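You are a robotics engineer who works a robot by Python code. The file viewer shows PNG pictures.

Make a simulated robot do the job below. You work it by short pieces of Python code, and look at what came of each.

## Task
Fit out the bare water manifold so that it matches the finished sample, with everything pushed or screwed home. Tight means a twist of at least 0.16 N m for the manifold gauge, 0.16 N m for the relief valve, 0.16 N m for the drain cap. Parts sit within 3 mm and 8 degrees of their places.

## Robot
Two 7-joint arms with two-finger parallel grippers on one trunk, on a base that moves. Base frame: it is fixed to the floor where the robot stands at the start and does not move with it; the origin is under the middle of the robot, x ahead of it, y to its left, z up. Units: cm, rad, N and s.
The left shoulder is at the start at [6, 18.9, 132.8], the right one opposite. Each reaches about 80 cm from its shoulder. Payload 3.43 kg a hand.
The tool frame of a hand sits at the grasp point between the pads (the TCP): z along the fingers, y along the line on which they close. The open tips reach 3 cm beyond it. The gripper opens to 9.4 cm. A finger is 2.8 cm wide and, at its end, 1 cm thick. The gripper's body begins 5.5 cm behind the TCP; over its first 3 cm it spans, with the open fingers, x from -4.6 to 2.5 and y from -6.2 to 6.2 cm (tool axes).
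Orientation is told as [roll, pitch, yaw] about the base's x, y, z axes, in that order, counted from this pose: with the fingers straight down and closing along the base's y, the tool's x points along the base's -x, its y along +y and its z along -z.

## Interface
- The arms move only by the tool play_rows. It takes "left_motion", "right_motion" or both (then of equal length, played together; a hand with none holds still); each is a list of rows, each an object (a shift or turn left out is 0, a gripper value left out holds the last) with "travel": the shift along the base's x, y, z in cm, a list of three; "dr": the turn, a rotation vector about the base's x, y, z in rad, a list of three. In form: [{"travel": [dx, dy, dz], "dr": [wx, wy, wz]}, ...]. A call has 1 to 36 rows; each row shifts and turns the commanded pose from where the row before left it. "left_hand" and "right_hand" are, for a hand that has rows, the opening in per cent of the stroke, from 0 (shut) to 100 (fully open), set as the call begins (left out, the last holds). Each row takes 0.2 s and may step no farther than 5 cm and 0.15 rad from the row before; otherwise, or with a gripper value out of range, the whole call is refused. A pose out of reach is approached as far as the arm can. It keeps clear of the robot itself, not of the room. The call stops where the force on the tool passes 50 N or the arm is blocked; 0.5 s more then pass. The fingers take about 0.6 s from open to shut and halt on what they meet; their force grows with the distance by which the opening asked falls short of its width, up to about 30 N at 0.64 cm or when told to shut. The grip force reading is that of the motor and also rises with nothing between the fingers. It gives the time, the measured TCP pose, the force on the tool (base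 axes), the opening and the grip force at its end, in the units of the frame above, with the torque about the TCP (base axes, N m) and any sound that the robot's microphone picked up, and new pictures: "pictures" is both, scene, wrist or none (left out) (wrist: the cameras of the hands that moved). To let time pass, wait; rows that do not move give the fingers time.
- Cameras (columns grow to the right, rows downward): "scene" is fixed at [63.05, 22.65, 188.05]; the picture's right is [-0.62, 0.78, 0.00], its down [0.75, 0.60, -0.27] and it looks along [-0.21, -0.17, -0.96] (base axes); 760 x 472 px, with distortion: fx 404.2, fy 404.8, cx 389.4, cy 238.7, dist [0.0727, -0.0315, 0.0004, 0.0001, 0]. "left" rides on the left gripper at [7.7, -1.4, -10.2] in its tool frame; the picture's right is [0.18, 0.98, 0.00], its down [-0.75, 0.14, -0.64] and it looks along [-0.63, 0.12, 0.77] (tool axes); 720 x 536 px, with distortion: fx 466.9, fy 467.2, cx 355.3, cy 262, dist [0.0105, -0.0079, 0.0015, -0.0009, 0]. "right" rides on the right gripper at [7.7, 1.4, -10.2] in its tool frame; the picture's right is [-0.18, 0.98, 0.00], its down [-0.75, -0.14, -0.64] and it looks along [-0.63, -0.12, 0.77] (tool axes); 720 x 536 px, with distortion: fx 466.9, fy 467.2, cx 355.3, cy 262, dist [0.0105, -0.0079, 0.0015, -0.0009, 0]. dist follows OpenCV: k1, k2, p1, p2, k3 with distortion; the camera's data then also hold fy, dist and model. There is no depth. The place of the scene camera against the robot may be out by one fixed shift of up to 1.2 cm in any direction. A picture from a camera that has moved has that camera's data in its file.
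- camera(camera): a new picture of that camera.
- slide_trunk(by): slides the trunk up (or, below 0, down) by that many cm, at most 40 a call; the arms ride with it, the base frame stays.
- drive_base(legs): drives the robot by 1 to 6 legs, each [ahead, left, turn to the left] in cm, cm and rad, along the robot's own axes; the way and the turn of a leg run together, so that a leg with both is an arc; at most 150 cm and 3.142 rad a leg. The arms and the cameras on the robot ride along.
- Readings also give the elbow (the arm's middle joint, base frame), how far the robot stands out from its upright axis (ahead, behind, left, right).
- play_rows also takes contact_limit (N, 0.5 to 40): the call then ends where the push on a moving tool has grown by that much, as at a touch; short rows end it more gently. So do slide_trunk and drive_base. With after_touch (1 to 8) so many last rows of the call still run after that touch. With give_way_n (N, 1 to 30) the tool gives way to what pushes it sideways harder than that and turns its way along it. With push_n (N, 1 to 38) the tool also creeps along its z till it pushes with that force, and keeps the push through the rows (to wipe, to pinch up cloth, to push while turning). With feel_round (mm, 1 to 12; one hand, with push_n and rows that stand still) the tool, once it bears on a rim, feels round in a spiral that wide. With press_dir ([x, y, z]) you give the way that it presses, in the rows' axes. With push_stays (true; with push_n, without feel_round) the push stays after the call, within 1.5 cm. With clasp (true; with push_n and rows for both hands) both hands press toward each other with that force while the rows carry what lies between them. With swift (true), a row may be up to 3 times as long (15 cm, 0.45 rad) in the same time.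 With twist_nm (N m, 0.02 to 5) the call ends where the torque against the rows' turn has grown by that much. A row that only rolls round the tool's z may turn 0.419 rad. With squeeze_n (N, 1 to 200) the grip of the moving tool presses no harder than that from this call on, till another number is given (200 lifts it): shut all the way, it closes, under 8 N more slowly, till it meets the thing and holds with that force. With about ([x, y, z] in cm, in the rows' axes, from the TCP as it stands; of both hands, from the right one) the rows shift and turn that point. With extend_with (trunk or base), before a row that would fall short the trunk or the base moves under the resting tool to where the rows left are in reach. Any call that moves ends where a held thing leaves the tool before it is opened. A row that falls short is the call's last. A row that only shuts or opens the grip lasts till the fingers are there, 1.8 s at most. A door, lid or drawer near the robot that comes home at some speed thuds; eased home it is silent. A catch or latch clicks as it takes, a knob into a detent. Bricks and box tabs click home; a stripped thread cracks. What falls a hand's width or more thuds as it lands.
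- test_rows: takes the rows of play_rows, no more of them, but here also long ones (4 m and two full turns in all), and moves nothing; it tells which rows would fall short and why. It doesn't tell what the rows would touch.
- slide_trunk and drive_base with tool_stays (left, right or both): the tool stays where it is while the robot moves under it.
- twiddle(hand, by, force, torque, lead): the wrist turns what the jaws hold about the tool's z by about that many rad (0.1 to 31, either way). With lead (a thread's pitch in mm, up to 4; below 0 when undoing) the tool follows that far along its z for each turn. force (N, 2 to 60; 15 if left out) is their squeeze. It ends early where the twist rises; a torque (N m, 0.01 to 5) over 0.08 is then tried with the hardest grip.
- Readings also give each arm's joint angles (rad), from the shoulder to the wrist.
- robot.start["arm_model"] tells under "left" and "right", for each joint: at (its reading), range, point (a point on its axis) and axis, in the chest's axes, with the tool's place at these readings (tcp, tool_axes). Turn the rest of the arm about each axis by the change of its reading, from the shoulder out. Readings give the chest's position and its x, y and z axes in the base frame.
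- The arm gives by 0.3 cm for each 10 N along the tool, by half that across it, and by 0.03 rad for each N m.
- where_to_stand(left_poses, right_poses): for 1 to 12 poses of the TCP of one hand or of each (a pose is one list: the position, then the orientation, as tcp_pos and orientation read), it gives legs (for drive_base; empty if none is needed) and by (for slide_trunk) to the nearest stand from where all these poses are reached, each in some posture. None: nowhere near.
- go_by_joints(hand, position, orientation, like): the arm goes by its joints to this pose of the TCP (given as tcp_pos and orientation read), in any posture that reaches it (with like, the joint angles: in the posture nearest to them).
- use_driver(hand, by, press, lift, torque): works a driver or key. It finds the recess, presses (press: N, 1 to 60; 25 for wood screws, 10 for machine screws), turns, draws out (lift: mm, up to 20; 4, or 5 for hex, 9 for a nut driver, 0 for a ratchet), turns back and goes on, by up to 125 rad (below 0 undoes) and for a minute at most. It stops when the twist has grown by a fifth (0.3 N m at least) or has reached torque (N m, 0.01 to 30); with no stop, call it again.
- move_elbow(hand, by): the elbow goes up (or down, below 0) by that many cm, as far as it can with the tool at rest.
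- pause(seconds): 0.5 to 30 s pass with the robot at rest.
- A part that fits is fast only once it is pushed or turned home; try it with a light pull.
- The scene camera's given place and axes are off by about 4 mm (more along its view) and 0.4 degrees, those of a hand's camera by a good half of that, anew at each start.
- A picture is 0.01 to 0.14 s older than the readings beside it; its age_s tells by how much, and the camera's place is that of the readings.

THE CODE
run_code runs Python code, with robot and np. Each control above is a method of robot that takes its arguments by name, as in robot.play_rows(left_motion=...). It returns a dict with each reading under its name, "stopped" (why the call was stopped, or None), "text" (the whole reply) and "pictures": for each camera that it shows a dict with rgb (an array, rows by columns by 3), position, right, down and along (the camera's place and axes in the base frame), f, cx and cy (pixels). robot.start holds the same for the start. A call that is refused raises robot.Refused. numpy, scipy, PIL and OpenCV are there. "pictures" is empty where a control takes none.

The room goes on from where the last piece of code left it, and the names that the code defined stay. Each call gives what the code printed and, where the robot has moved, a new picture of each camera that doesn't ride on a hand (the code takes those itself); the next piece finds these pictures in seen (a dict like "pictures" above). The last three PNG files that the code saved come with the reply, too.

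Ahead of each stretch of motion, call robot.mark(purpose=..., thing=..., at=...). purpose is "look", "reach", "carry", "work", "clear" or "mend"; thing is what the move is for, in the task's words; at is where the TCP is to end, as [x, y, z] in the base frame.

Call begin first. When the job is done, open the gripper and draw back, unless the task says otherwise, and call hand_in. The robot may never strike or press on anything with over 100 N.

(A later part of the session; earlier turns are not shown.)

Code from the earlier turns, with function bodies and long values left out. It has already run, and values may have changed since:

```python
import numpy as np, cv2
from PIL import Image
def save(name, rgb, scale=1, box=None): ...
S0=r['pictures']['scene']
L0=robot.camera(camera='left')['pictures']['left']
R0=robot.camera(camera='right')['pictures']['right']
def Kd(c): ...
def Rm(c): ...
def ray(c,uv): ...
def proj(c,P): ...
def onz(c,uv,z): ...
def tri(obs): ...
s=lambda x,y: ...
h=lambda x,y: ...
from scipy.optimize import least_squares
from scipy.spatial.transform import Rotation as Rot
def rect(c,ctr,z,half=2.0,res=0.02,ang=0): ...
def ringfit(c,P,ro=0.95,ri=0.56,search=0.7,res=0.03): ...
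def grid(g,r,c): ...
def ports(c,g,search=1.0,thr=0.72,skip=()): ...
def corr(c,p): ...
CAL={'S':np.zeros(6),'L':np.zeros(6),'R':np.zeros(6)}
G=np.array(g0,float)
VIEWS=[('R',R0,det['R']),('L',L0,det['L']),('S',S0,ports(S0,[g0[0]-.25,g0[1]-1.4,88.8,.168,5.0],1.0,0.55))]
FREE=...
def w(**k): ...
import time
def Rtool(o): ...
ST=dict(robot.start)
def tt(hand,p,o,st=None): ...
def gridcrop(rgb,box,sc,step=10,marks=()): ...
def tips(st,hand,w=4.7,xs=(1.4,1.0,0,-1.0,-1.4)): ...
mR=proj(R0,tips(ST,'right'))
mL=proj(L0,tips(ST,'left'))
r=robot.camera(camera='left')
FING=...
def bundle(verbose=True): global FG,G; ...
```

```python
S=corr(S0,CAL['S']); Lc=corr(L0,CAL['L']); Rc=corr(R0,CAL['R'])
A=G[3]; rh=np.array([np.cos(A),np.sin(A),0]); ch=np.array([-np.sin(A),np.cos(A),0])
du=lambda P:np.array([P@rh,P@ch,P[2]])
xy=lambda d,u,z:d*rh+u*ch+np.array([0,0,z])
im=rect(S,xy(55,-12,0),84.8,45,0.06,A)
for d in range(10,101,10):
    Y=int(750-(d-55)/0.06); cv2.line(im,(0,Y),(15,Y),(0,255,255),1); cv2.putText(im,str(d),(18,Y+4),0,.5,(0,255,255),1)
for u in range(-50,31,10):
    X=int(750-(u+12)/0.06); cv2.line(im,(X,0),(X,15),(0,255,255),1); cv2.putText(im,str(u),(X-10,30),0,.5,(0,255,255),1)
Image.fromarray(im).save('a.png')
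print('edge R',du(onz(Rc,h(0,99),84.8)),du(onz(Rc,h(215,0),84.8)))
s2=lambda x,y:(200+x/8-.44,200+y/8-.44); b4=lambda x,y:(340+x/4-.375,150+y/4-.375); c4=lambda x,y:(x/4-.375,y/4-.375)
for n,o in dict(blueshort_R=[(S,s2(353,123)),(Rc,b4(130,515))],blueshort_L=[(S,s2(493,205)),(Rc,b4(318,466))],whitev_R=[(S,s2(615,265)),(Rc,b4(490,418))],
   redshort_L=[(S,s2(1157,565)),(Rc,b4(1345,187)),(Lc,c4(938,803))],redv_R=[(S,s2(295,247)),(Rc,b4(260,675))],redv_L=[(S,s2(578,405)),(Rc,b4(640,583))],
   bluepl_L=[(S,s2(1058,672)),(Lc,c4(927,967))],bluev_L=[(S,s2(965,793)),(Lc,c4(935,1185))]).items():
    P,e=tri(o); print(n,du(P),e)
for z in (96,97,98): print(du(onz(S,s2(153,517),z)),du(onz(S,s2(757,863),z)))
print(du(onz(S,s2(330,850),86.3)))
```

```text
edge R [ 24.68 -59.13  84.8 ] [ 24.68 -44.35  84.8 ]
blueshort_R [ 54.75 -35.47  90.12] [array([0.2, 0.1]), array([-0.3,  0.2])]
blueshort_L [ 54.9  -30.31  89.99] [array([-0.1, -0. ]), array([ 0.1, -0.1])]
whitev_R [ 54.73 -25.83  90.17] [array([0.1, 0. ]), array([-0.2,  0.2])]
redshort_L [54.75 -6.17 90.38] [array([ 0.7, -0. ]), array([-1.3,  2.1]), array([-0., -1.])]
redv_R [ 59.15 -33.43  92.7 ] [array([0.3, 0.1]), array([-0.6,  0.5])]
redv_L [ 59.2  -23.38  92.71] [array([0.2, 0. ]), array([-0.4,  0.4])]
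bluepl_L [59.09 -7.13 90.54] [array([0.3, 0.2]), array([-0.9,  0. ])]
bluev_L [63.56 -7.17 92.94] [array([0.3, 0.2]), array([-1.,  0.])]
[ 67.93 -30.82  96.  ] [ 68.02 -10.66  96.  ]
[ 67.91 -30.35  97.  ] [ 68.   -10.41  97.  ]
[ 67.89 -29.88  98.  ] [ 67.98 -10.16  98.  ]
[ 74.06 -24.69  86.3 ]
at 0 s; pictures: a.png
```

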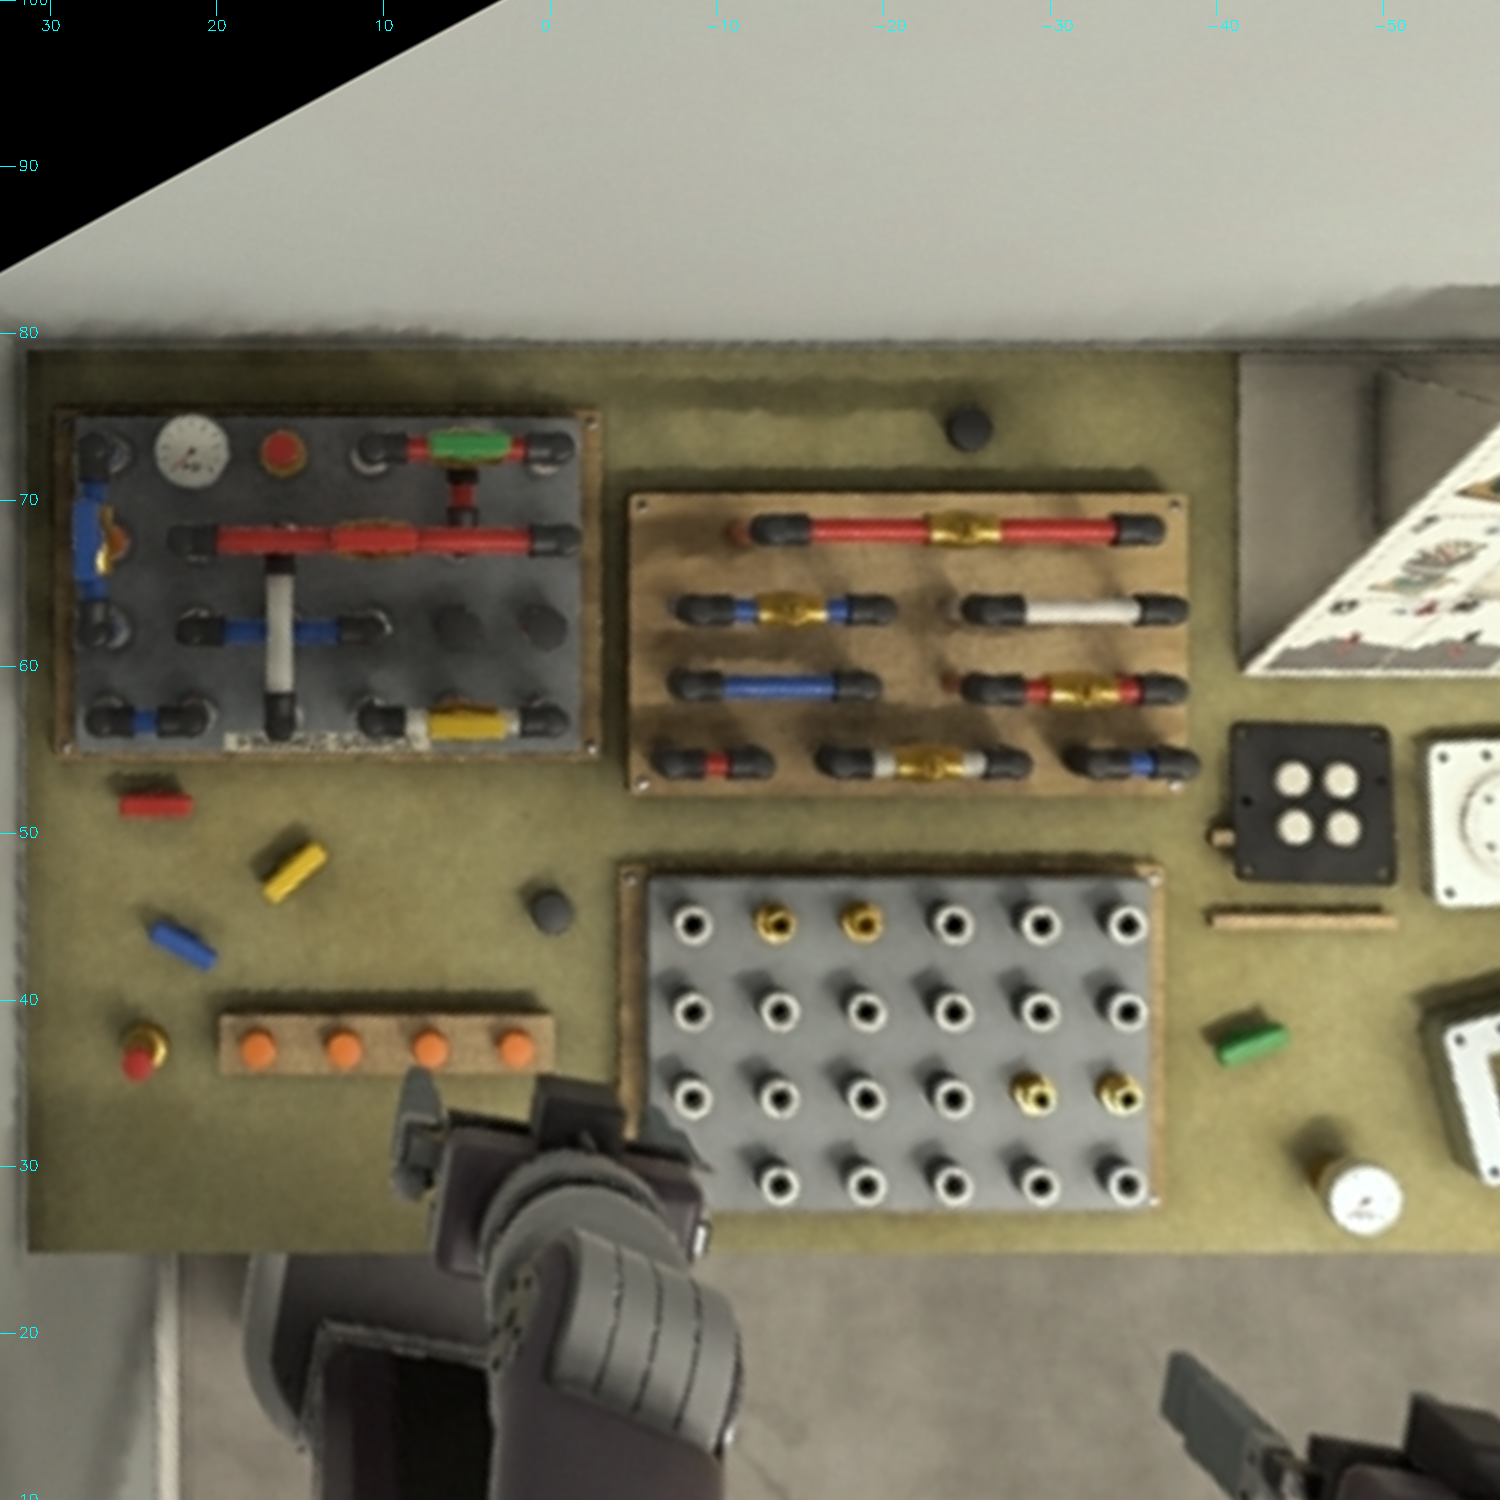

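```python
def upd(r):
    global ST
    for k,v in r.items():
        if k not in('pictures',): ST[k]=v
    return r
def brief(r,hands=('left','right')):
    print('t',r.get('time_s'),'stopped:',r.get('stopped'))
    for hd in hands:
        print(hd,'duz',du(np.array(r[hd+'_tcp_pos'])),'o',r[hd+'_orientation'],'F',r[hd+'_force'],'M',r[hd+'_moment'],'w',r[hd+'_width'],'g',r[hd+'_finger_force'])
tgt=xy(0.8,-21,0); x0_,y0_,h0_=ST['robot x, y, heading']
th=A-h0_; dv=tgt[:2]-[x0_,y0_]; a_=-(h0_+th/2)
v=np.array([[np.cos(a_),-np.sin(a_)],[np.sin(a_),np.cos(a_)]])@dv/np.sinc(th/2/np.pi)
print(tgt,v,th)
robot.mark(purpose='reach',thing='relief valve',at=xy(37,24,90).tolist())
r=upd(robot.drive_base(legs=[[float(v[0]),float(v[1]),float(th)]])); print(r['text'])
L1=robot.camera(camera='left')['pictures']['left']; R1=robot.camera(camera='right')['pictures']['right']; ST1=dict(ST)
save('l.png',L1['rgb'],1.5); save('r.png',R1['rgb'],1.5)
```

```text
[  4.34 -20.56   0.  ] [  2.49 -21.09] 0.1667817359316477
time_s: 1.8
left_tcp_pos: [41.65, -3.19, 113.65]
left_orientation: [-0.001, 0.001, 0.162]
left_force: [-0.3, 0.3, -0.2]
left_moment: [0.04, -0.02, 0.0]
left_width: 9.39
left_finger_force: 0.0
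left_joint angles: [-0.232, 0.354, 0.421, 1.885, 0.0, 0.483, 0.234]
left_elbow: [26.0, -2.29, 157.11]
right_tcp_pos: [41.72, -37.45, 117.3]
right_orientation: [-0.003, 0.002, 0.161]
right_force: [-0.8, -0.6, 0.6]
right_moment: [0.0, 0.02, -0.01]
right_width: 9.4
right_finger_force: 0.1
right_joint angles: [0.143, 0.126, 0.422, 2.126, 0.002, 0.469, -0.147]
right_elbow: [26.24, -38.17, 160.31]
trunk travel left (down, up): [-90.0, 9.0]
robot x, y, heading: [4.4, -20.31, 0.16]
stands out: [44.8, 25.0, 27.0, 28.9]
chest position: [4.18, -20.26, 132.65]
chest axes: [[0.987, 0.1606, -0.0007], [-0.1606, 0.987, -0.0023], [0.0004, 0.0023, 1.0]]
at 2 s; pictures: scene, l.png, r.png
```

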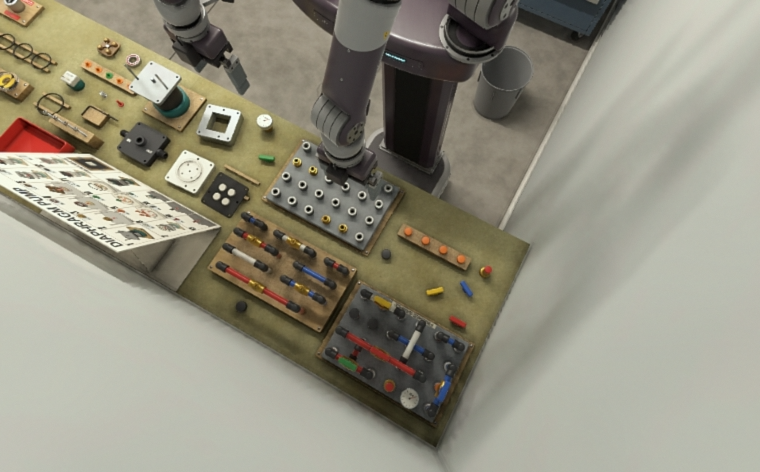

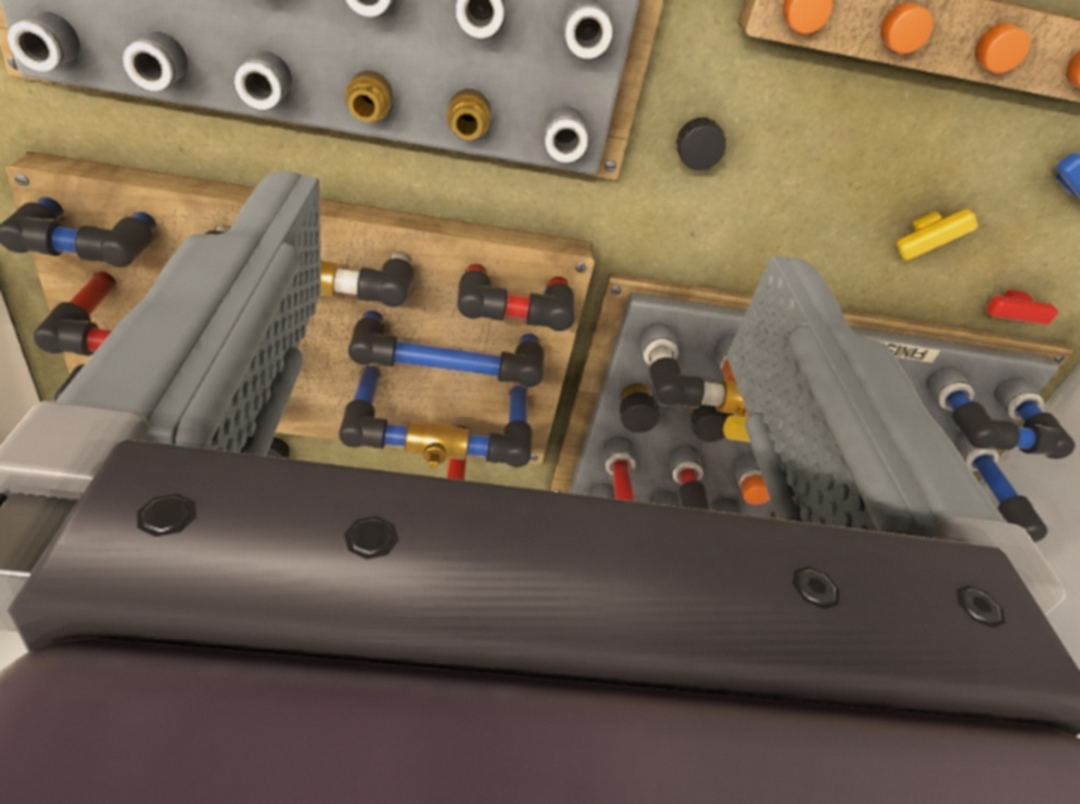

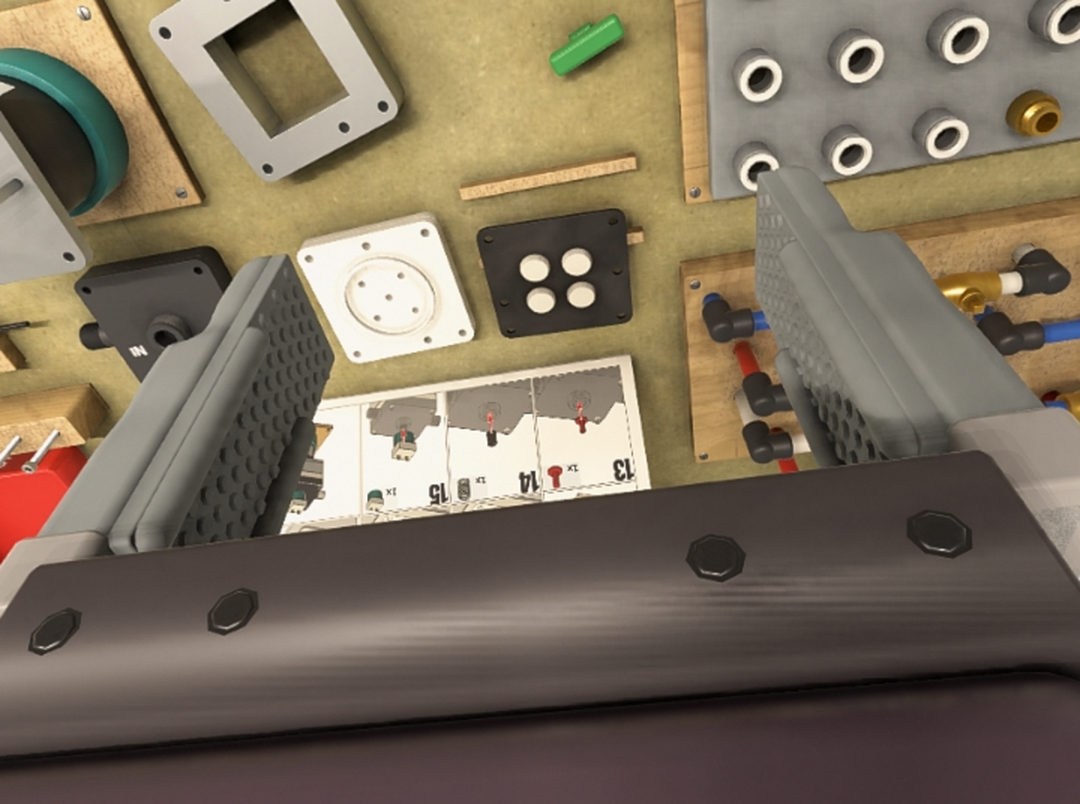

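```python
def addview(k,c,show=True,skip=(),thr=0.75):
    dd=ports(corr(c,CAL[k]),G,0.8,thr,skip)
    if show:
        for d in dd: print(k,d[0],d[1],d[3][:2],round(d[4],2))
    VIEWS.append((k,c,dd)); return dd
addview('L',L1); addview('R',R1)
def blobc(c,uv,rad=5):
    return uv
FREE[0].append(('L',L1,h(610,165))); FREE[1].append(('L',L1,h(580,267))); FREE[2].append(('L',L1,h(615,289))); FREE[5]+= [('L',L1,h(22,179)),('R',R1,h(695,285))]
print(bundle())
for k,c,st,hd in (('L',L1,ST1,'left'),('R',R1,ST1,'right')):
    R=Rtool(st[hd+'_orientation']); print(R.T@(c['position']-st[hd+'_tcp_pos']), np.round(Rm(c)@R,4).tolist())
S1=seen['scene']
S=corr(S1,CAL['S']); Lc1=corr(L1,CAL['L']); Lc0=corr(L0,CAL['L'])
print('cap1',[du(x) if i==0 else x for i,x in enumerate(tri([(Lc0,c4(1222,272)),(Lc1,h(702,147))]))])
print('plugs',[du(tri([(S,s(*a)),(Lc1,h(*b))])[0]) for a,b in (((872,486),(808,12)),((941,522),(908,31)),((1013,559),(1005,51)))])
print('brass',[du(tri([(Lc0,c4(*a)),(Lc1,h(*b))])[0]) for a,b in (((237,308),(366,103)),((511,312),(468,122)))],du(grid(G,3,3)),du(grid(G,3,4)))
for z in (85,86,87,88,89,90,91): print(z,du(onz(S,(484.2,272),z)),du(onz(S,(488,269),z)))
```

```text
L 3 1 [0.04 0.18] 0.8
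L 3 2 [0.04 0.19] 0.82
L 3 5 [0.07 0.23] 0.86
R 2 0 [-0.01  0.17] 0.85
R 2 1 [-0.01  0.21] 0.88
R 2 2 [-0.01  0.24] 0.88
R 3 1 [0.02 0.21] 0.88
R 3 2 [0.02 0.24] 0.88
G [43.288, -41.5946, 89.179, 0.3296, 4.9822] sd [0.081, 0.062, 0.141, 0.002, 0.01] rms 9.106624039722352 fing [1.38 2.99 4.71]
S [-0.005, 0.038, 0.1559, -8.1043, -5.5041, 3.0013] [0.005, 0.006, 0.002, 0.626, 0.496, 0.331]
L [0.0005, -0.0902, 0.1239, -15.1849, -0.5828, -0.672] [0.003, 0.003, 0.002, 0.056, 0.071, 0.115]
R [-0.0004, -0.1001, 0.1267, -13.8986, 7.7471, 6.7073] [0.002, 0.002, 0.002, 0.038, 0.066, 0.113]
[[ 50.32  -9.64  85.94]
 [ 55.98  -8.27  87.26]
 [ 56.92  -5.03  85.87]
 [ 46.9   24.5   85.26]
 [ 71.37  -3.08  87.07]
 [ 65.99 -37.61  87.47]
 [ 46.91 -55.07  88.76]]
[  7.42  -1.33 -10.2 ] [[0.1829, 0.9831, 0.0002], [-0.7539, 0.1404, -0.6418], [-0.631, 0.1172, 0.7669]]
[  7.81   1.57 -10.29] [[-0.1826, 0.9832, -0.0025], [-0.7528, -0.1415, -0.6428], [-0.6324, -0.1155, 0.766]]
cap1 [array([ 45.26, -13.77,  86.25]), [array([-0. ,  1.5]), array([ 0.4, -1.4])]]
plugs [array([ 37.68, -12.7 ,  88.11]), array([36.86, -7.83, 87.99]), array([36.03, -2.86, 87.87])]
brass [array([ 47.73, -30.95,  89.71]), array([ 47.01, -26.14,  89.62])] [ 48.02 -31.18  89.18] [ 47.22 -26.26  89.18]
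85 [33.46  8.79 85.  ] [32.22  9.11 85.  ]
86 [33.77  8.72 86.  ] [32.54  9.04 86.  ]
87 [34.07  8.65 87.  ] [32.86  8.96 87.  ]
88 [34.38  8.58 88.  ] [33.18  8.89 88.  ]
89 [34.69  8.51 89.  ] [33.5   8.82 89.  ]
90 [34.99  8.44 90.  ] [33.81  8.74 90.  ]
91 [35.3   8.37 91.  ] [34.13  8.67 91.  ]
at 2 s; pictures: none, as the robot has not moved
```

```python
FING=[(k,c,dict(robot.start),hd,uv) for k,c,st,hd,uv in FING]
for k in CAL: CAL[k]=np.zeros(6)
G=np.array([35.37,-27.3,88.8,.17,5.0])
for i in range(2):
    r=upd(robot.pause(seconds=0.5)); print(r['left_tcp_pos'],r['left_orientation'],r['right_tcp_pos'],r['right_orientation'],r['robot x, y, heading'])
    for hd in ('left','right'):
        c=robot.camera(camera=hd)['pictures'][hd]; R=Rtool(r[hd+'_orientation']); print(hd,c['position'],R.T@(c['position']-r[hd+'_tcp_pos']), np.round(Rm(c)@R,4).tolist())
print(L1['position'],R1['position'])
print(bundle())
```

```text
[41.8, -3.39, 113.69] [0.002, 0.0, 0.16] [41.81, -37.78, 117.06] [0.002, 0.003, 0.162] [4.4, -20.32, 0.16]
left [ 34.61  -6.05 123.69] [  7.52  -1.46 -10.  ] [[0.1851, 0.9827, 0.0009], [-0.7544, 0.1427, -0.6407], [-0.6298, 0.1179, 0.7678]]
right [ 33.87 -37.59 127.29] [  7.84   1.49 -10.2 ] [[-0.184, 0.9829, -0.0007], [-0.752, -0.1412, -0.6438], [-0.6329, -0.1179, 0.7652]]
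[41.82, -3.39, 113.68] [0.002, 0.0, 0.16] [41.84, -37.77, 117.04] [0.002, 0.003, 0.162] [4.4, -20.31, 0.16]
left [ 34.64  -6.05 123.69] [  7.51  -1.46 -10.01] [[0.1853, 0.9827, 0.0007], [-0.7547, 0.1428, -0.6404], [-0.6294, 0.1181, 0.768]]
right [ 33.9  -37.58 127.28] [  7.84   1.49 -10.21] [[-0.1838, 0.983, -0.0005], [-0.7523, -0.1409, -0.6436], [-0.6327, -0.1179, 0.7653]]
[ 34.55  -5.69 123.86] [ 33.77 -37.12 127.6 ]
G [35.3197, -27.1721, 89.1192, 0.1713, 4.9897] sd [0.079, 0.057, 0.137, 0.002, 0.009] rms 0.40943897034951354 fing [1.39 3.   4.72]
S [0.0009, -0.0014, 0.0043, 0.417, 0.5783, 1.0964] [0.004, 0.004, 0.002, 0.445, 0.424, 0.27]
L [-0.0006, 0.0047, -0.0002, 0.1191, 0.0347, -0.2378] [0.003, 0.002, 0.002, 0.044, 0.065, 0.115]
R [-0.0004, -0.0042, 0.0024, 0.0731, 0.0937, 0.4353] [0.002, 0.002, 0.002, 0.032, 0.061, 0.112]
[[ 47.32   3.35  85.95]
 [ 53.13   3.82  87.28]
 [ 54.57   6.89  85.91]
 [ 49.31  37.62  85.45]
 [ 69.16   6.55  87.08]
 [ 58.43 -26.78  87.29]
 [ 36.82 -41.05  88.6 ]]
at 3 s; pictures: scene
```

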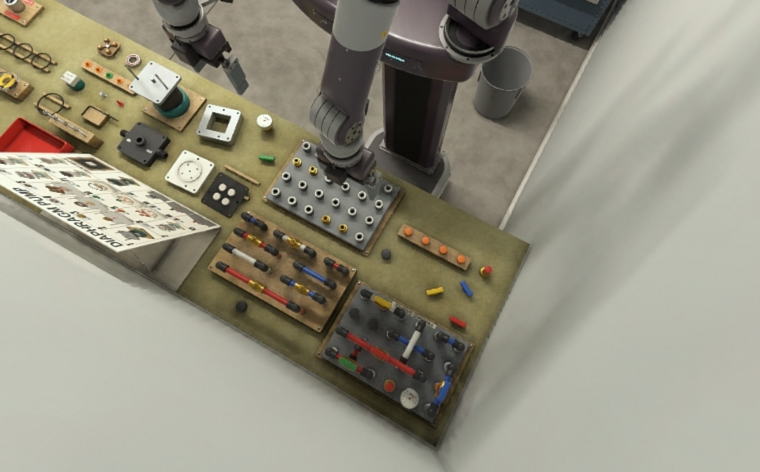

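```python
KEY={'left':'L','right':'R'}
MS={'left':[],'right':[]}
def msample(hd,c,st):
    R=Rtool(st[hd+'_orientation']); MS[hd].append((R.T@(c['position']-st[hd+'_tcp_pos']),Rm(c)@R))
def mount(hd):
    return np.mean([m[0] for m in MS[hd]],0), Rot.from_matrix(np.array([m[1] for m in MS[hd]])).mean().as_matrix()
def toolof(hd,c):
    t,M=mount(hd); R=Rm(c).T@M
    return np.array(c['position'])-R@t,R
msample('left',L0,robot.start); msample('right',R0,robot.start)
L2=robot.camera(camera='left')['pictures']['left']; R2=robot.camera(camera='right')['pictures']['right']
msample('left',L2,ST); msample('right',R2,ST)
VIEWS=VIEWS[:3]
FREE=[[o for o in f if o[1] is not L1 and o[1] is not R1] for f in FREE]
def bundle(verbose=True):
    global G,FG
    P0=[tri([(corr(c,CAL[k]),uv) for k,c,uv in f])[0] for f in FREE]
    nv=len(VIEWS); nf=len(FREE)
    x0=np.r_[G,CAL['S'],CAL['L'],CAL['R'],1.4,3.0,4.7,np.zeros(6),np.ravel(P0),np.zeros(6*nv)]
    def unpack(x): return x[:5],{'S':x[5:11],'L':x[11:17],'R':x[17:23]},x[23:26],{'left':x[26:29],'right':x[29:32]},x[32:32+3*nf].reshape(-1,3),x[32+3*nf:].reshape(-1,6)
    TL=[toolof(hd,c) for k,c,st,hd,uv in FING]
    def res(x):
        g,cal,fg,to,Ps,nz=unpack(x); r=[]
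        for (k,c,dd),n in zip(VIEWS,nz):
            if dd:
                cc=corr(c,cal[k]+n)
                r.append(((proj(cc,np.array([grid(g,d[0],d[1]) for d in dd]))-np.array([d[2] for d in dd]))/(0.25 if k=='S' else 0.4)).ravel())
            r.append(n[:3]/0.0007); r.append(n[3:]/0.03)
        for f,P in zip(FREE,Ps):
            for k,c,uv in f: r.append((proj(corr(c,cal[k]),P)-uv)/(0.4 if k=='S' else 0.7))
        for (k,c,st,hd,uv),(p,R) in zip(FING,TL):
            Q=np.array([p+R@(np.array([sx*fg[0],sy*fg[2],fg[1]])+to[hd]) for sy in(-1,1) for sx in (1,-1)])
            r.append(((proj(corr(c,cal[k]),Q)-np.array(uv))/np.array([[.7,.7],[.7,1.5],[.7,.7],[.7,1.5]])).ravel())
        for hd in to: r.append(to[hd]/(0.08/np.sqrt(len(MS[hd]))))
        pr=np.array([.004,.004,.004,.2,.2,.45])
        r+= [cal['S']/np.array([.007,.007,.007,1,1,1.3]),cal['L']/pr,cal['R']/pr,[(g[4]-5)/0.01],(fg-[1.4,3,4.7])/[.06,.08,.03]]
        return np.concatenate(r)
    o=least_squares(res,x0,loss='soft_l1',f_scale=2)
    g,cal,FG,to,Ps,nz=unpack(o.x); G=g.copy()
    for k in cal: CAL[k]=cal[k].copy()
    for hd in to: TO[hd]=to[hd].copy()
    if verbose:
        sd=np.sqrt(np.diag(np.linalg.inv(o.jac.T@o.jac)))
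        print('G',np.round(G,4).tolist(),'sd',np.round(sd[:5],3).tolist(),'rms',round(np.sqrt(np.mean(o.fun**2)),2),'fing',FG,TO)
        for k,i in (('S',5),('L',11),('R',17)): print(k,np.round(CAL[k],4).tolist(),np.round(sd[i:i+6],3).tolist())
        print('view noise',np.round(np.abs(nz[:,:3]).max(1)*1000,1),np.round(np.abs(nz[:,3:]).max(1),3))
    return Ps
TO={'left':np.zeros(3),'right':np.zeros(3)}
addview('L',L2); addview('R',R2)
print(bundle())
save('l.png',L2['rgb'],2)
```

```text
L 2 5 [-0.03 -0.01] 0.85
L 3 0 [-0.04  0.06] 0.79
L 3 1 [-0.05  0.06] 0.81
L 3 2 [-0.05  0.05] 0.82
L 3 5 [-0.06 -0.02] 0.87
R 2 0 [-0.09 -0.12] 0.86
R 2 1 [-0.09 -0.12] 0.88
R 2 2 [-0.09 -0.12] 0.88
R 3 1 [-0.1  -0.11] 0.89
R 3 2 [-0.09 -0.11] 0.89
G [35.3337, -27.2562, 88.9247, 0.1695, 4.9957] sd [0.088, 0.067, 0.134, 0.002, 0.008] rms 0.32 fing [1.38 3.   4.72] {'left': array([ 0.  , -0.03,  0.01]), 'right': array([ 0.02,  0.01, -0.01])}
S [0.0015, -0.0019, 0.0024, 0.2968, 0.5573, 1.1136] [0.004, 0.004, 0.002, 0.448, 0.425, 0.272]
L [0.001, 0.0036, -0.0033, -0.017, 0.0257, -0.2388] [0.003, 0.003, 0.002, 0.073, 0.085, 0.119]
R [-0.0007, -0.0018, 0.0016, 0.1136, 0.0787, 0.5246] [0.002, 0.002, 0.002, 0.066, 0.081, 0.117]
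view noise [0.2 0.4 0.2 0.5 0.3] [0.01 0.02 0.   0.03 0.01]
[[ 47.39   3.29  85.83]
 [ 53.2    3.73  87.15]
 [ 54.65   6.82  85.78]
 [ 49.43  37.58  85.53]
 [ 69.23   6.47  87.08]
 [ 58.38 -26.88  87.25]
 [ 36.81 -41.08  88.55]]
at 3 s; pictures: l.png
```

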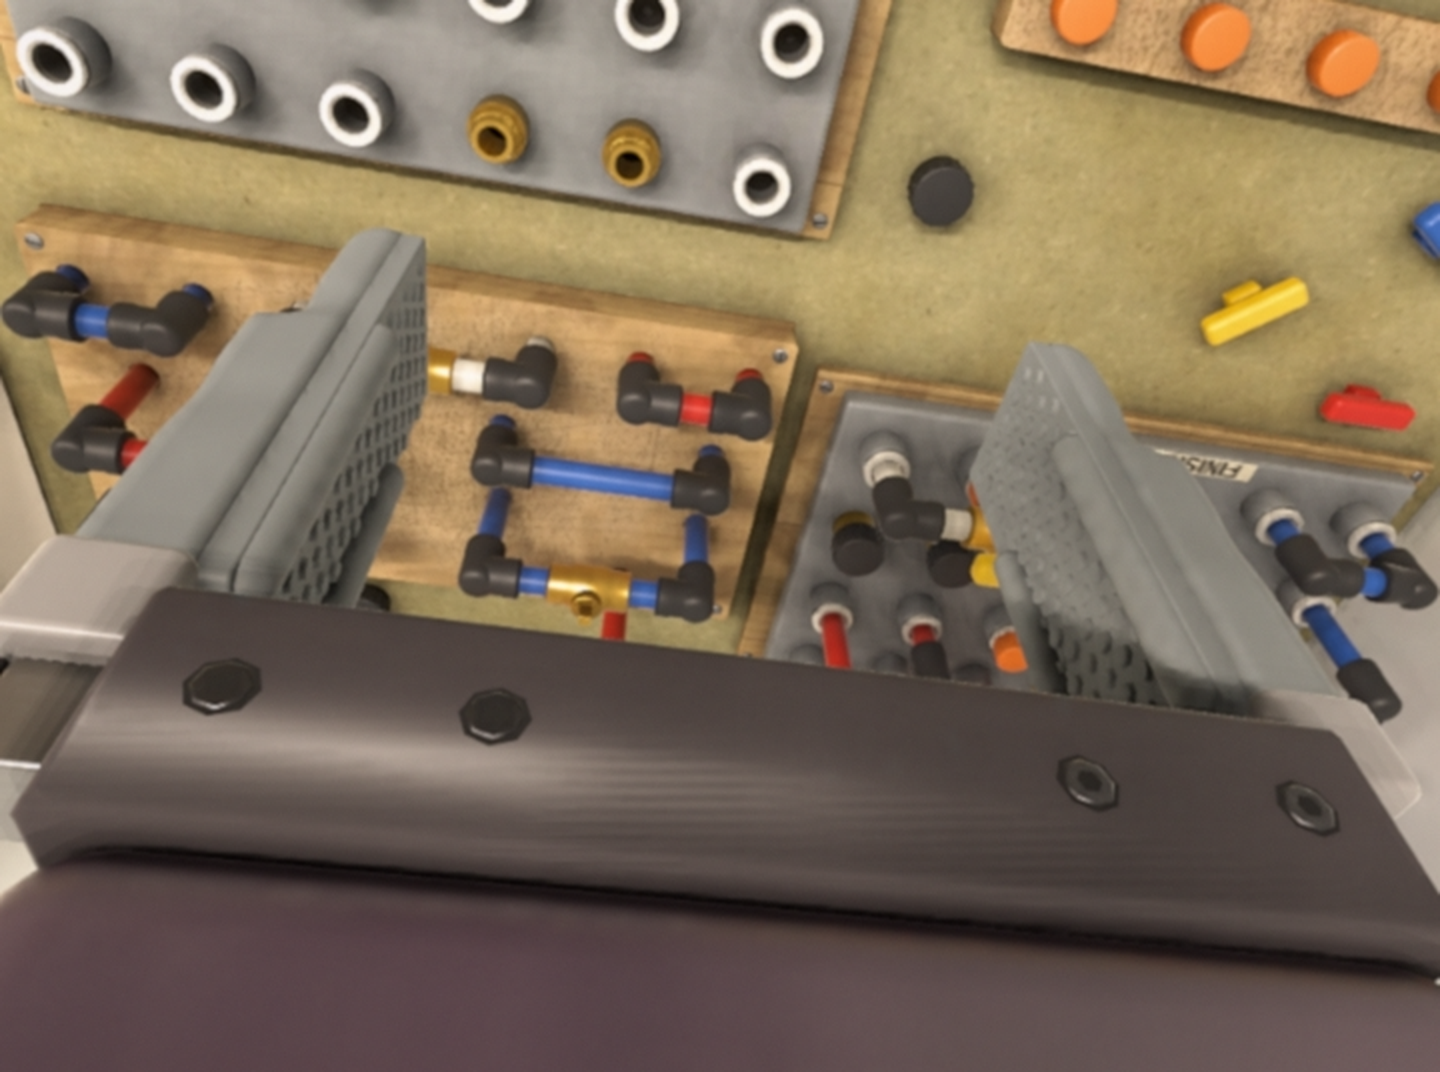

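```python
from scipy.spatial.transform import Slerp
def RY(yaw,tilt=0.,tdir=0.):
    """yaw relative to the table; tilt: fingers lean toward direction tdir (0 = away from robot)"""
    R=Rtool([0,0,A+yaw])
    ax=np.array([np.sin(A+tdir),-np.cos(A+tdir),0])
    return Rot.from_rotvec(ax*tilt).as_matrix()@R
CAM={}; POSE={}
def look(hd):
    c=robot.camera(camera=hd)['pictures'][hd]; CAM[hd]=c
    p,R=toolof(hd,c); POSE[hd]=(p+R@TO[hd],R); return corr(c,CAL[KEY[hd]])
def path(p0,R0_,wps,vmax=4.0,wmax=0.13,blend=2.5,n=None):
    P=[np.array(p0,float)]+[np.array(w[0],float) for w in wps]; Rs=[R0_]
    for w in wps: Rs.append(Rs[-1] if len(w)<2 or w[1] is None else w[1])
    RR=Rot.from_matrix(np.array(Rs))
    seg=[max(np.linalg.norm(P[i+1]-P[i])/(wps[i][2] if len(wps[i])>2 else vmax),(RR[i+1]*RR[i].inv()).magnitude()/wmax,1e-3) for i in range(len(wps))]
    T=np.r_[0,np.cumsum(seg)]; dt=0.02; sm=int(blend/dt)|1
    t=np.arange(-blend,T[-1]+blend,dt); tc=np.clip(t,0,T[-1])
    pos=np.array([np.interp(tc,T,np.array(P)[:,k]) for k in range(3)]).T
    ker=np.hanning(sm+2)[1:-1]; ker/=ker.sum()
    f=lambda x:np.convolve(np.pad(x,sm//2,mode='edge'),ker,'valid')
    pos=np.array([f(pos[:,k]) for k in range(3)]).T; ts=np.clip(f(tc),0,T[-1])
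    t0,t1=-blend*.3,T[-1]+blend*.3
    n=n or int(np.ceil(t1-t0)); tq=np.linspace(t0,t1,n+1)[1:]
    pp=np.array([np.interp(tq,t,pos[:,k]) for k in range(3)]).T; rr=Slerp(T,RR)(np.interp(tq,t,ts))
    pp[-1]=P[-1]; rows=[]; a,Ra=P[0],RR[0]
    for i in range(n):
        Rb=RR[-1] if i==n-1 else rr[i]
        rows.append({'travel':(pp[i]-a).round(4).tolist(),'dr':(Rb*Ra.inv()).as_rotvec().round(5).tolist()}); a,Ra=pp[i],Rb
    return rows
def status(hd,r=None,tgt=None):
    p,R=POSE[hd]; r=r or ST
    rv=Rot.from_matrix(R@RY(0).T).as_rotvec()
    F=np.array(r[hd+'_force']); M=np.array(r[hd+'_moment'])
    msg=f"{hd} duz {du(p)} rv {np.round(du(rv),3).tolist()} F(duz) {du(F)} M {du(M)} w {r[hd+'_width']} g {r[hd+'_finger_force']} j7 {r[hd+'_joint angles'][6]}"
    if tgt is not None: msg+=f" err {du(p-tgt[0])} {np.round(du(Rot.from_matrix(R@tgt[1].T).as_rotvec()),3).tolist()}"
    print(msg)
def extra(r):
    for l in r['text'].split('\n'):
        k=l.split(':')[0]
        if not(k.startswith(('left_','right_','chest','trunk travel','robot x','stands out','time_s'))): print('  >',l)
def go(left=None,right=None,lh=None,rh_=None,test=True,dry=False,kw={},**pk):
    W={h_:w_ for h_,w_ in (('left',left),('right',right)) if w_}
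    for h_ in W: look(h_)
    rows={h_:path(*POSE[h_],W[h_],**pk) for h_ in W}
    n=max(len(v) for v in rows.values())
    rows={h_+'_motion':path(*POSE[h_],W[h_],n=n,**{k:v for k,v in pk.items() if k!='n'}) for h_ in W}
    if test or dry:
        tx=robot.test_rows(**rows)['text']
        if dry or 'every row is in reach' not in tx:
            print('TEST',n,tx)
            if not dry: raise RuntimeError('out of reach')
            return
    a=dict(rows); a.update(kw)
    if lh is not None: a['left_hand']=lh
    if rh_ is not None: a['right_hand']=rh_
    r=upd(robot.play_rows(**a)); extra(r)
    for h_ in W:
        look(h_)
        if not kw and not r['stopped']: msample(h_,CAM[h_],r)
        Rl=[w_[1] for w_ in W[h_] if len(w_)>1 and w_[1] is not None]
        status(h_,r,(W[h_][-1][0],Rl[-1] if Rl else POSE[h_][1]))
    return r
def cam(hd): return corr(CAM[hd],CAL[KEY[hd]])
S=corr(S1,CAL['S'])
for z in (85,86,87,88,89,90,91): print(z,du(onz(S,(484.2,272),z)),du(onz(S,(488,269),z)))
robot.mark(purpose='reach',thing='relief valve',at=xy(37.2,24,89).tolist())
go(left=[(xy(37.2,23.6,98),RY(np.pi/2))],lh=50)
L3=CAM['left']; save('l.png',L3['rgb'],2)
```

```text
85 [37.21 24.03 85.  ] [36.04 24.54 85.  ]
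86 [37.49 23.91 86.  ] [36.33 24.42 86.  ]
87 [37.78 23.79 87.  ] [36.63 24.3  87.  ]
88 [38.06 23.68 88.  ] [36.92 24.17 88.  ]
89 [38.34 23.56 89.  ] [37.22 24.05 89.  ]
90 [38.62 23.44 90.  ] [37.51 23.93 90.  ]
91 [38.91 23.32 91.  ] [37.81 23.8  91.  ]
  > left joints allow a turn about the tool's z of: [3.84, -2.094]
left duz [37.31 23.36 98.28] rv [-0.003, -0.004, 1.569] F(duz) [0.72 0.08 0.3 ] M [-0.01  0.01  0.02] w 4.72 g 0.1 j7 0.859 err [ 0.11 -0.24  0.28] [0.0, -0.004, -0.002]
at 7 s; pictures: scene, l.png
```

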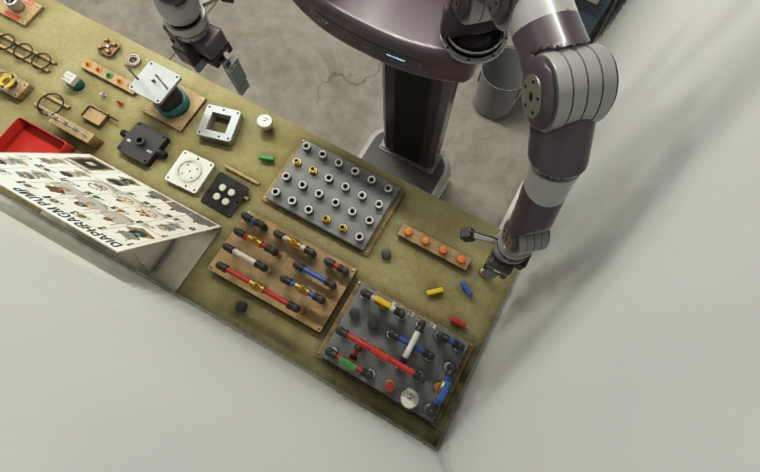

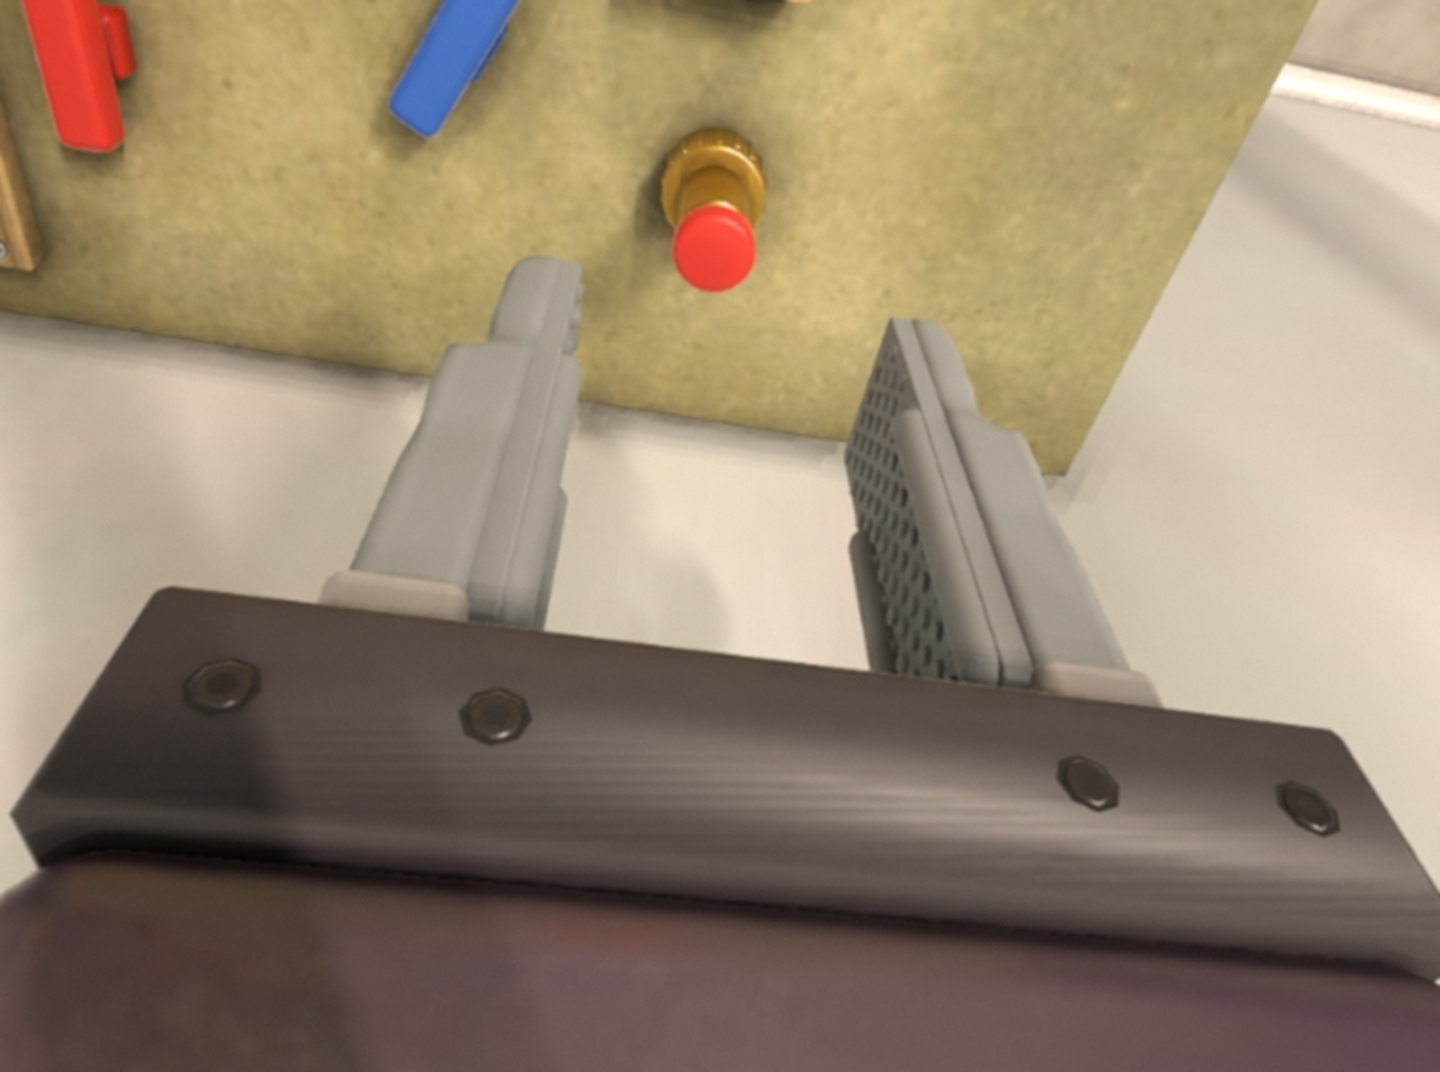

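```python
def circ(c,P,r,n=72):
    t=np.linspace(0,2*np.pi,n,endpoint=False)
    return proj(c,np.array(P)+r*np.c_[np.cos(t),np.sin(t),0*t])
def overlay(c,curves,box,sc,step=10):
    im=gridcrop(c['rgb'],box,sc,step)
    for cu in curves:
        for p in cu:
            q=(int((p[0]-box[0]+.5)*sc),int((p[1]-box[1]+.5)*sc))
            if abs(q[0])<1e5 and abs(q[1])<1e5: cv2.circle(im,q,1,(0,255,255),-1)
    return im
def boxat(c,P,hw,hh=None):
    u,v=proj(c,P); hh=hh or hw
    return (int(u-hw),int(v-hh),int(u-hw)+2*hw,int(v-hh)+2*hh)
c=look('left'); status('left')
P,e=tri([(c,(357.0,126.0)),(S,(488,269))]); print(du(P),e)
P2,e=tri([(c,(356.8,96.0)),(S,(484.2,271.5))]); print(du(P2),e)
Image.fromarray(np.hstack([overlay(c,[],(310,50,400,160),8),overlay(c,[circ(c,P,0.85),circ(c,[P[0],P[1],86.3],1.25),circ(c,[P[0],P[1],85],1.25)],(310,50,400,160),8)])).save('a.png')
```

```text
left duz [37.29 23.4  98.24] rv [-0.003, -0.004, 1.569] F(duz) [0.72 0.08 0.3 ] M [-0.01  0.01  0.02] w 4.72 g 0.1 j7 0.859
[37.33 24.   89.36] [array([0.1, 0.2]), array([-0.,  0.])]
[37.4  23.86 86.18] [array([-0.4, -0.6]), array([ 0.1, -0. ])]
at 7 s; pictures: a.png
```

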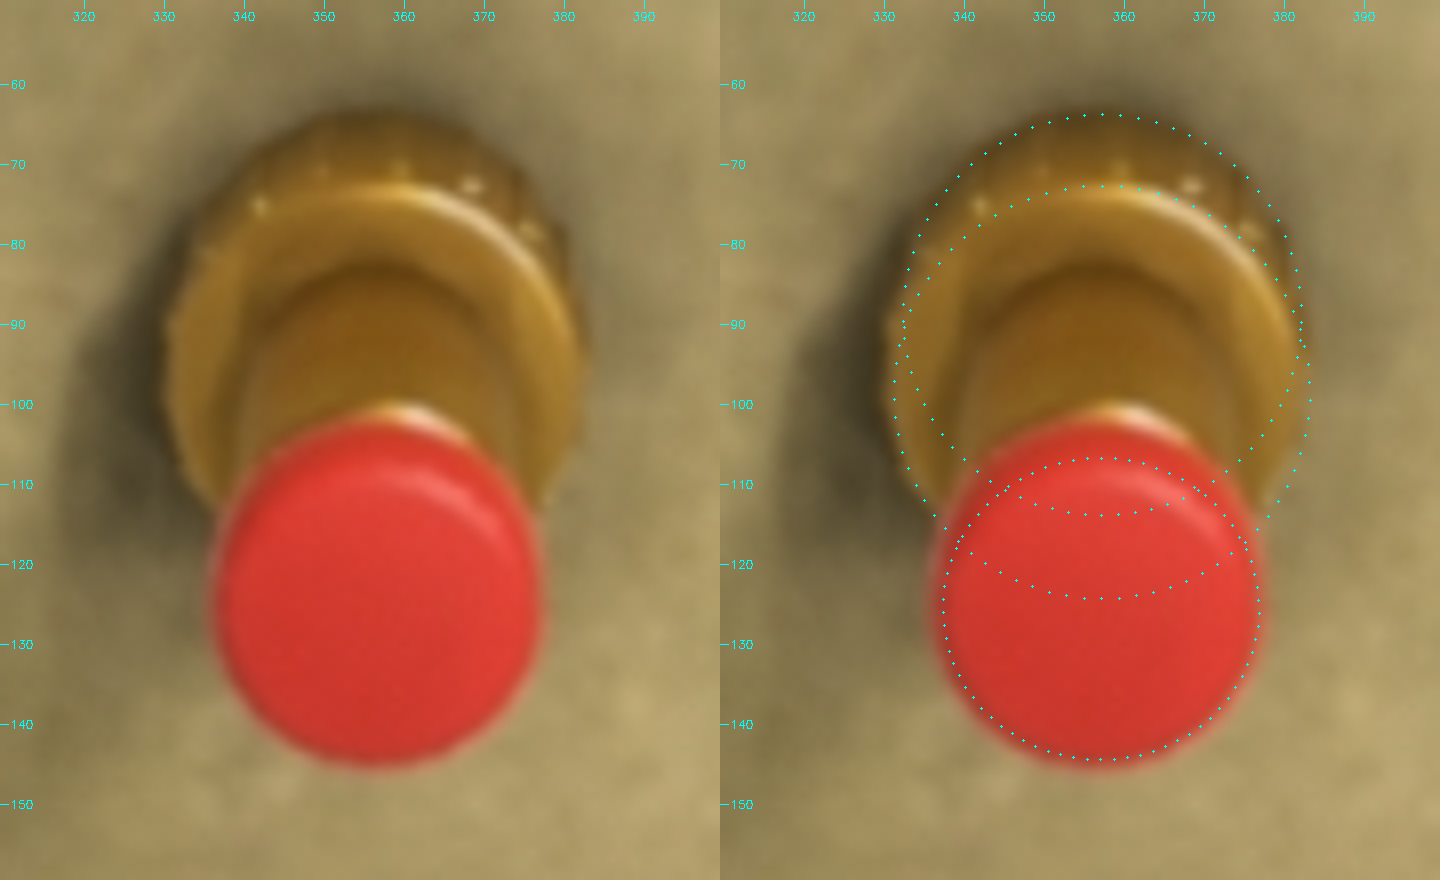

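```python
look('left'); status('left'); time.sleep(1.0); look('left'); status('left')
RELIEF=xy(37.35,23.98,85.0)
robot.mark(purpose='reach',thing='relief valve',at=(RELIEF+[0,0,3.4]).tolist())
r=go(left=[(RELIEF+[0,0,8],RY(np.pi/2),3.0),(RELIEF+[0,0,3.55],None,2.0)],lh=42)
time.sleep(0.5); c=look('left'); status('left')
Image.fromarray(overlay(c,[circ(c,RELIEF+[0,0,4.36],0.9),circ(c,RELIEF+[0,0,1.3],1.27),circ(c,RELIEF,1.27)],(220,90,500,340),4,20)).save('a.png')
```

```text
left duz [37.29 23.4  98.24] rv [-0.003, -0.004, 1.569] F(duz) [0.72 0.08 0.3 ] M [-0.01  0.01  0.02] w 4.72 g 0.1 j7 0.859
left duz [37.29 23.4  98.24] rv [-0.003, -0.004, 1.569] F(duz) [0.72 0.08 0.3 ] M [-0.01  0.01  0.02] w 4.72 g 0.1 j7 0.859
  > left joints allow a turn about the tool's z of: [3.84, -2.094]
left duz [37.3  24.04 88.53] rv [0.008, 0.003, 1.57] F(duz) [ 0.13 -1.04  0.  ] M [-0.   -0.02  0.  ] w 3.93 g 0.0 j7 0.88 err [-0.05  0.06 -0.02] [0.003, 0.007, -0.001]
left duz [37.29 24.06 88.52] rv [0.008, 0.002, 1.57] F(duz) [ 0.13 -1.04  0.  ] M [-0.   -0.02  0.  ] w 3.93 g 0.0 j7 0.88
at 8 s; pictures: scene, a.png
```

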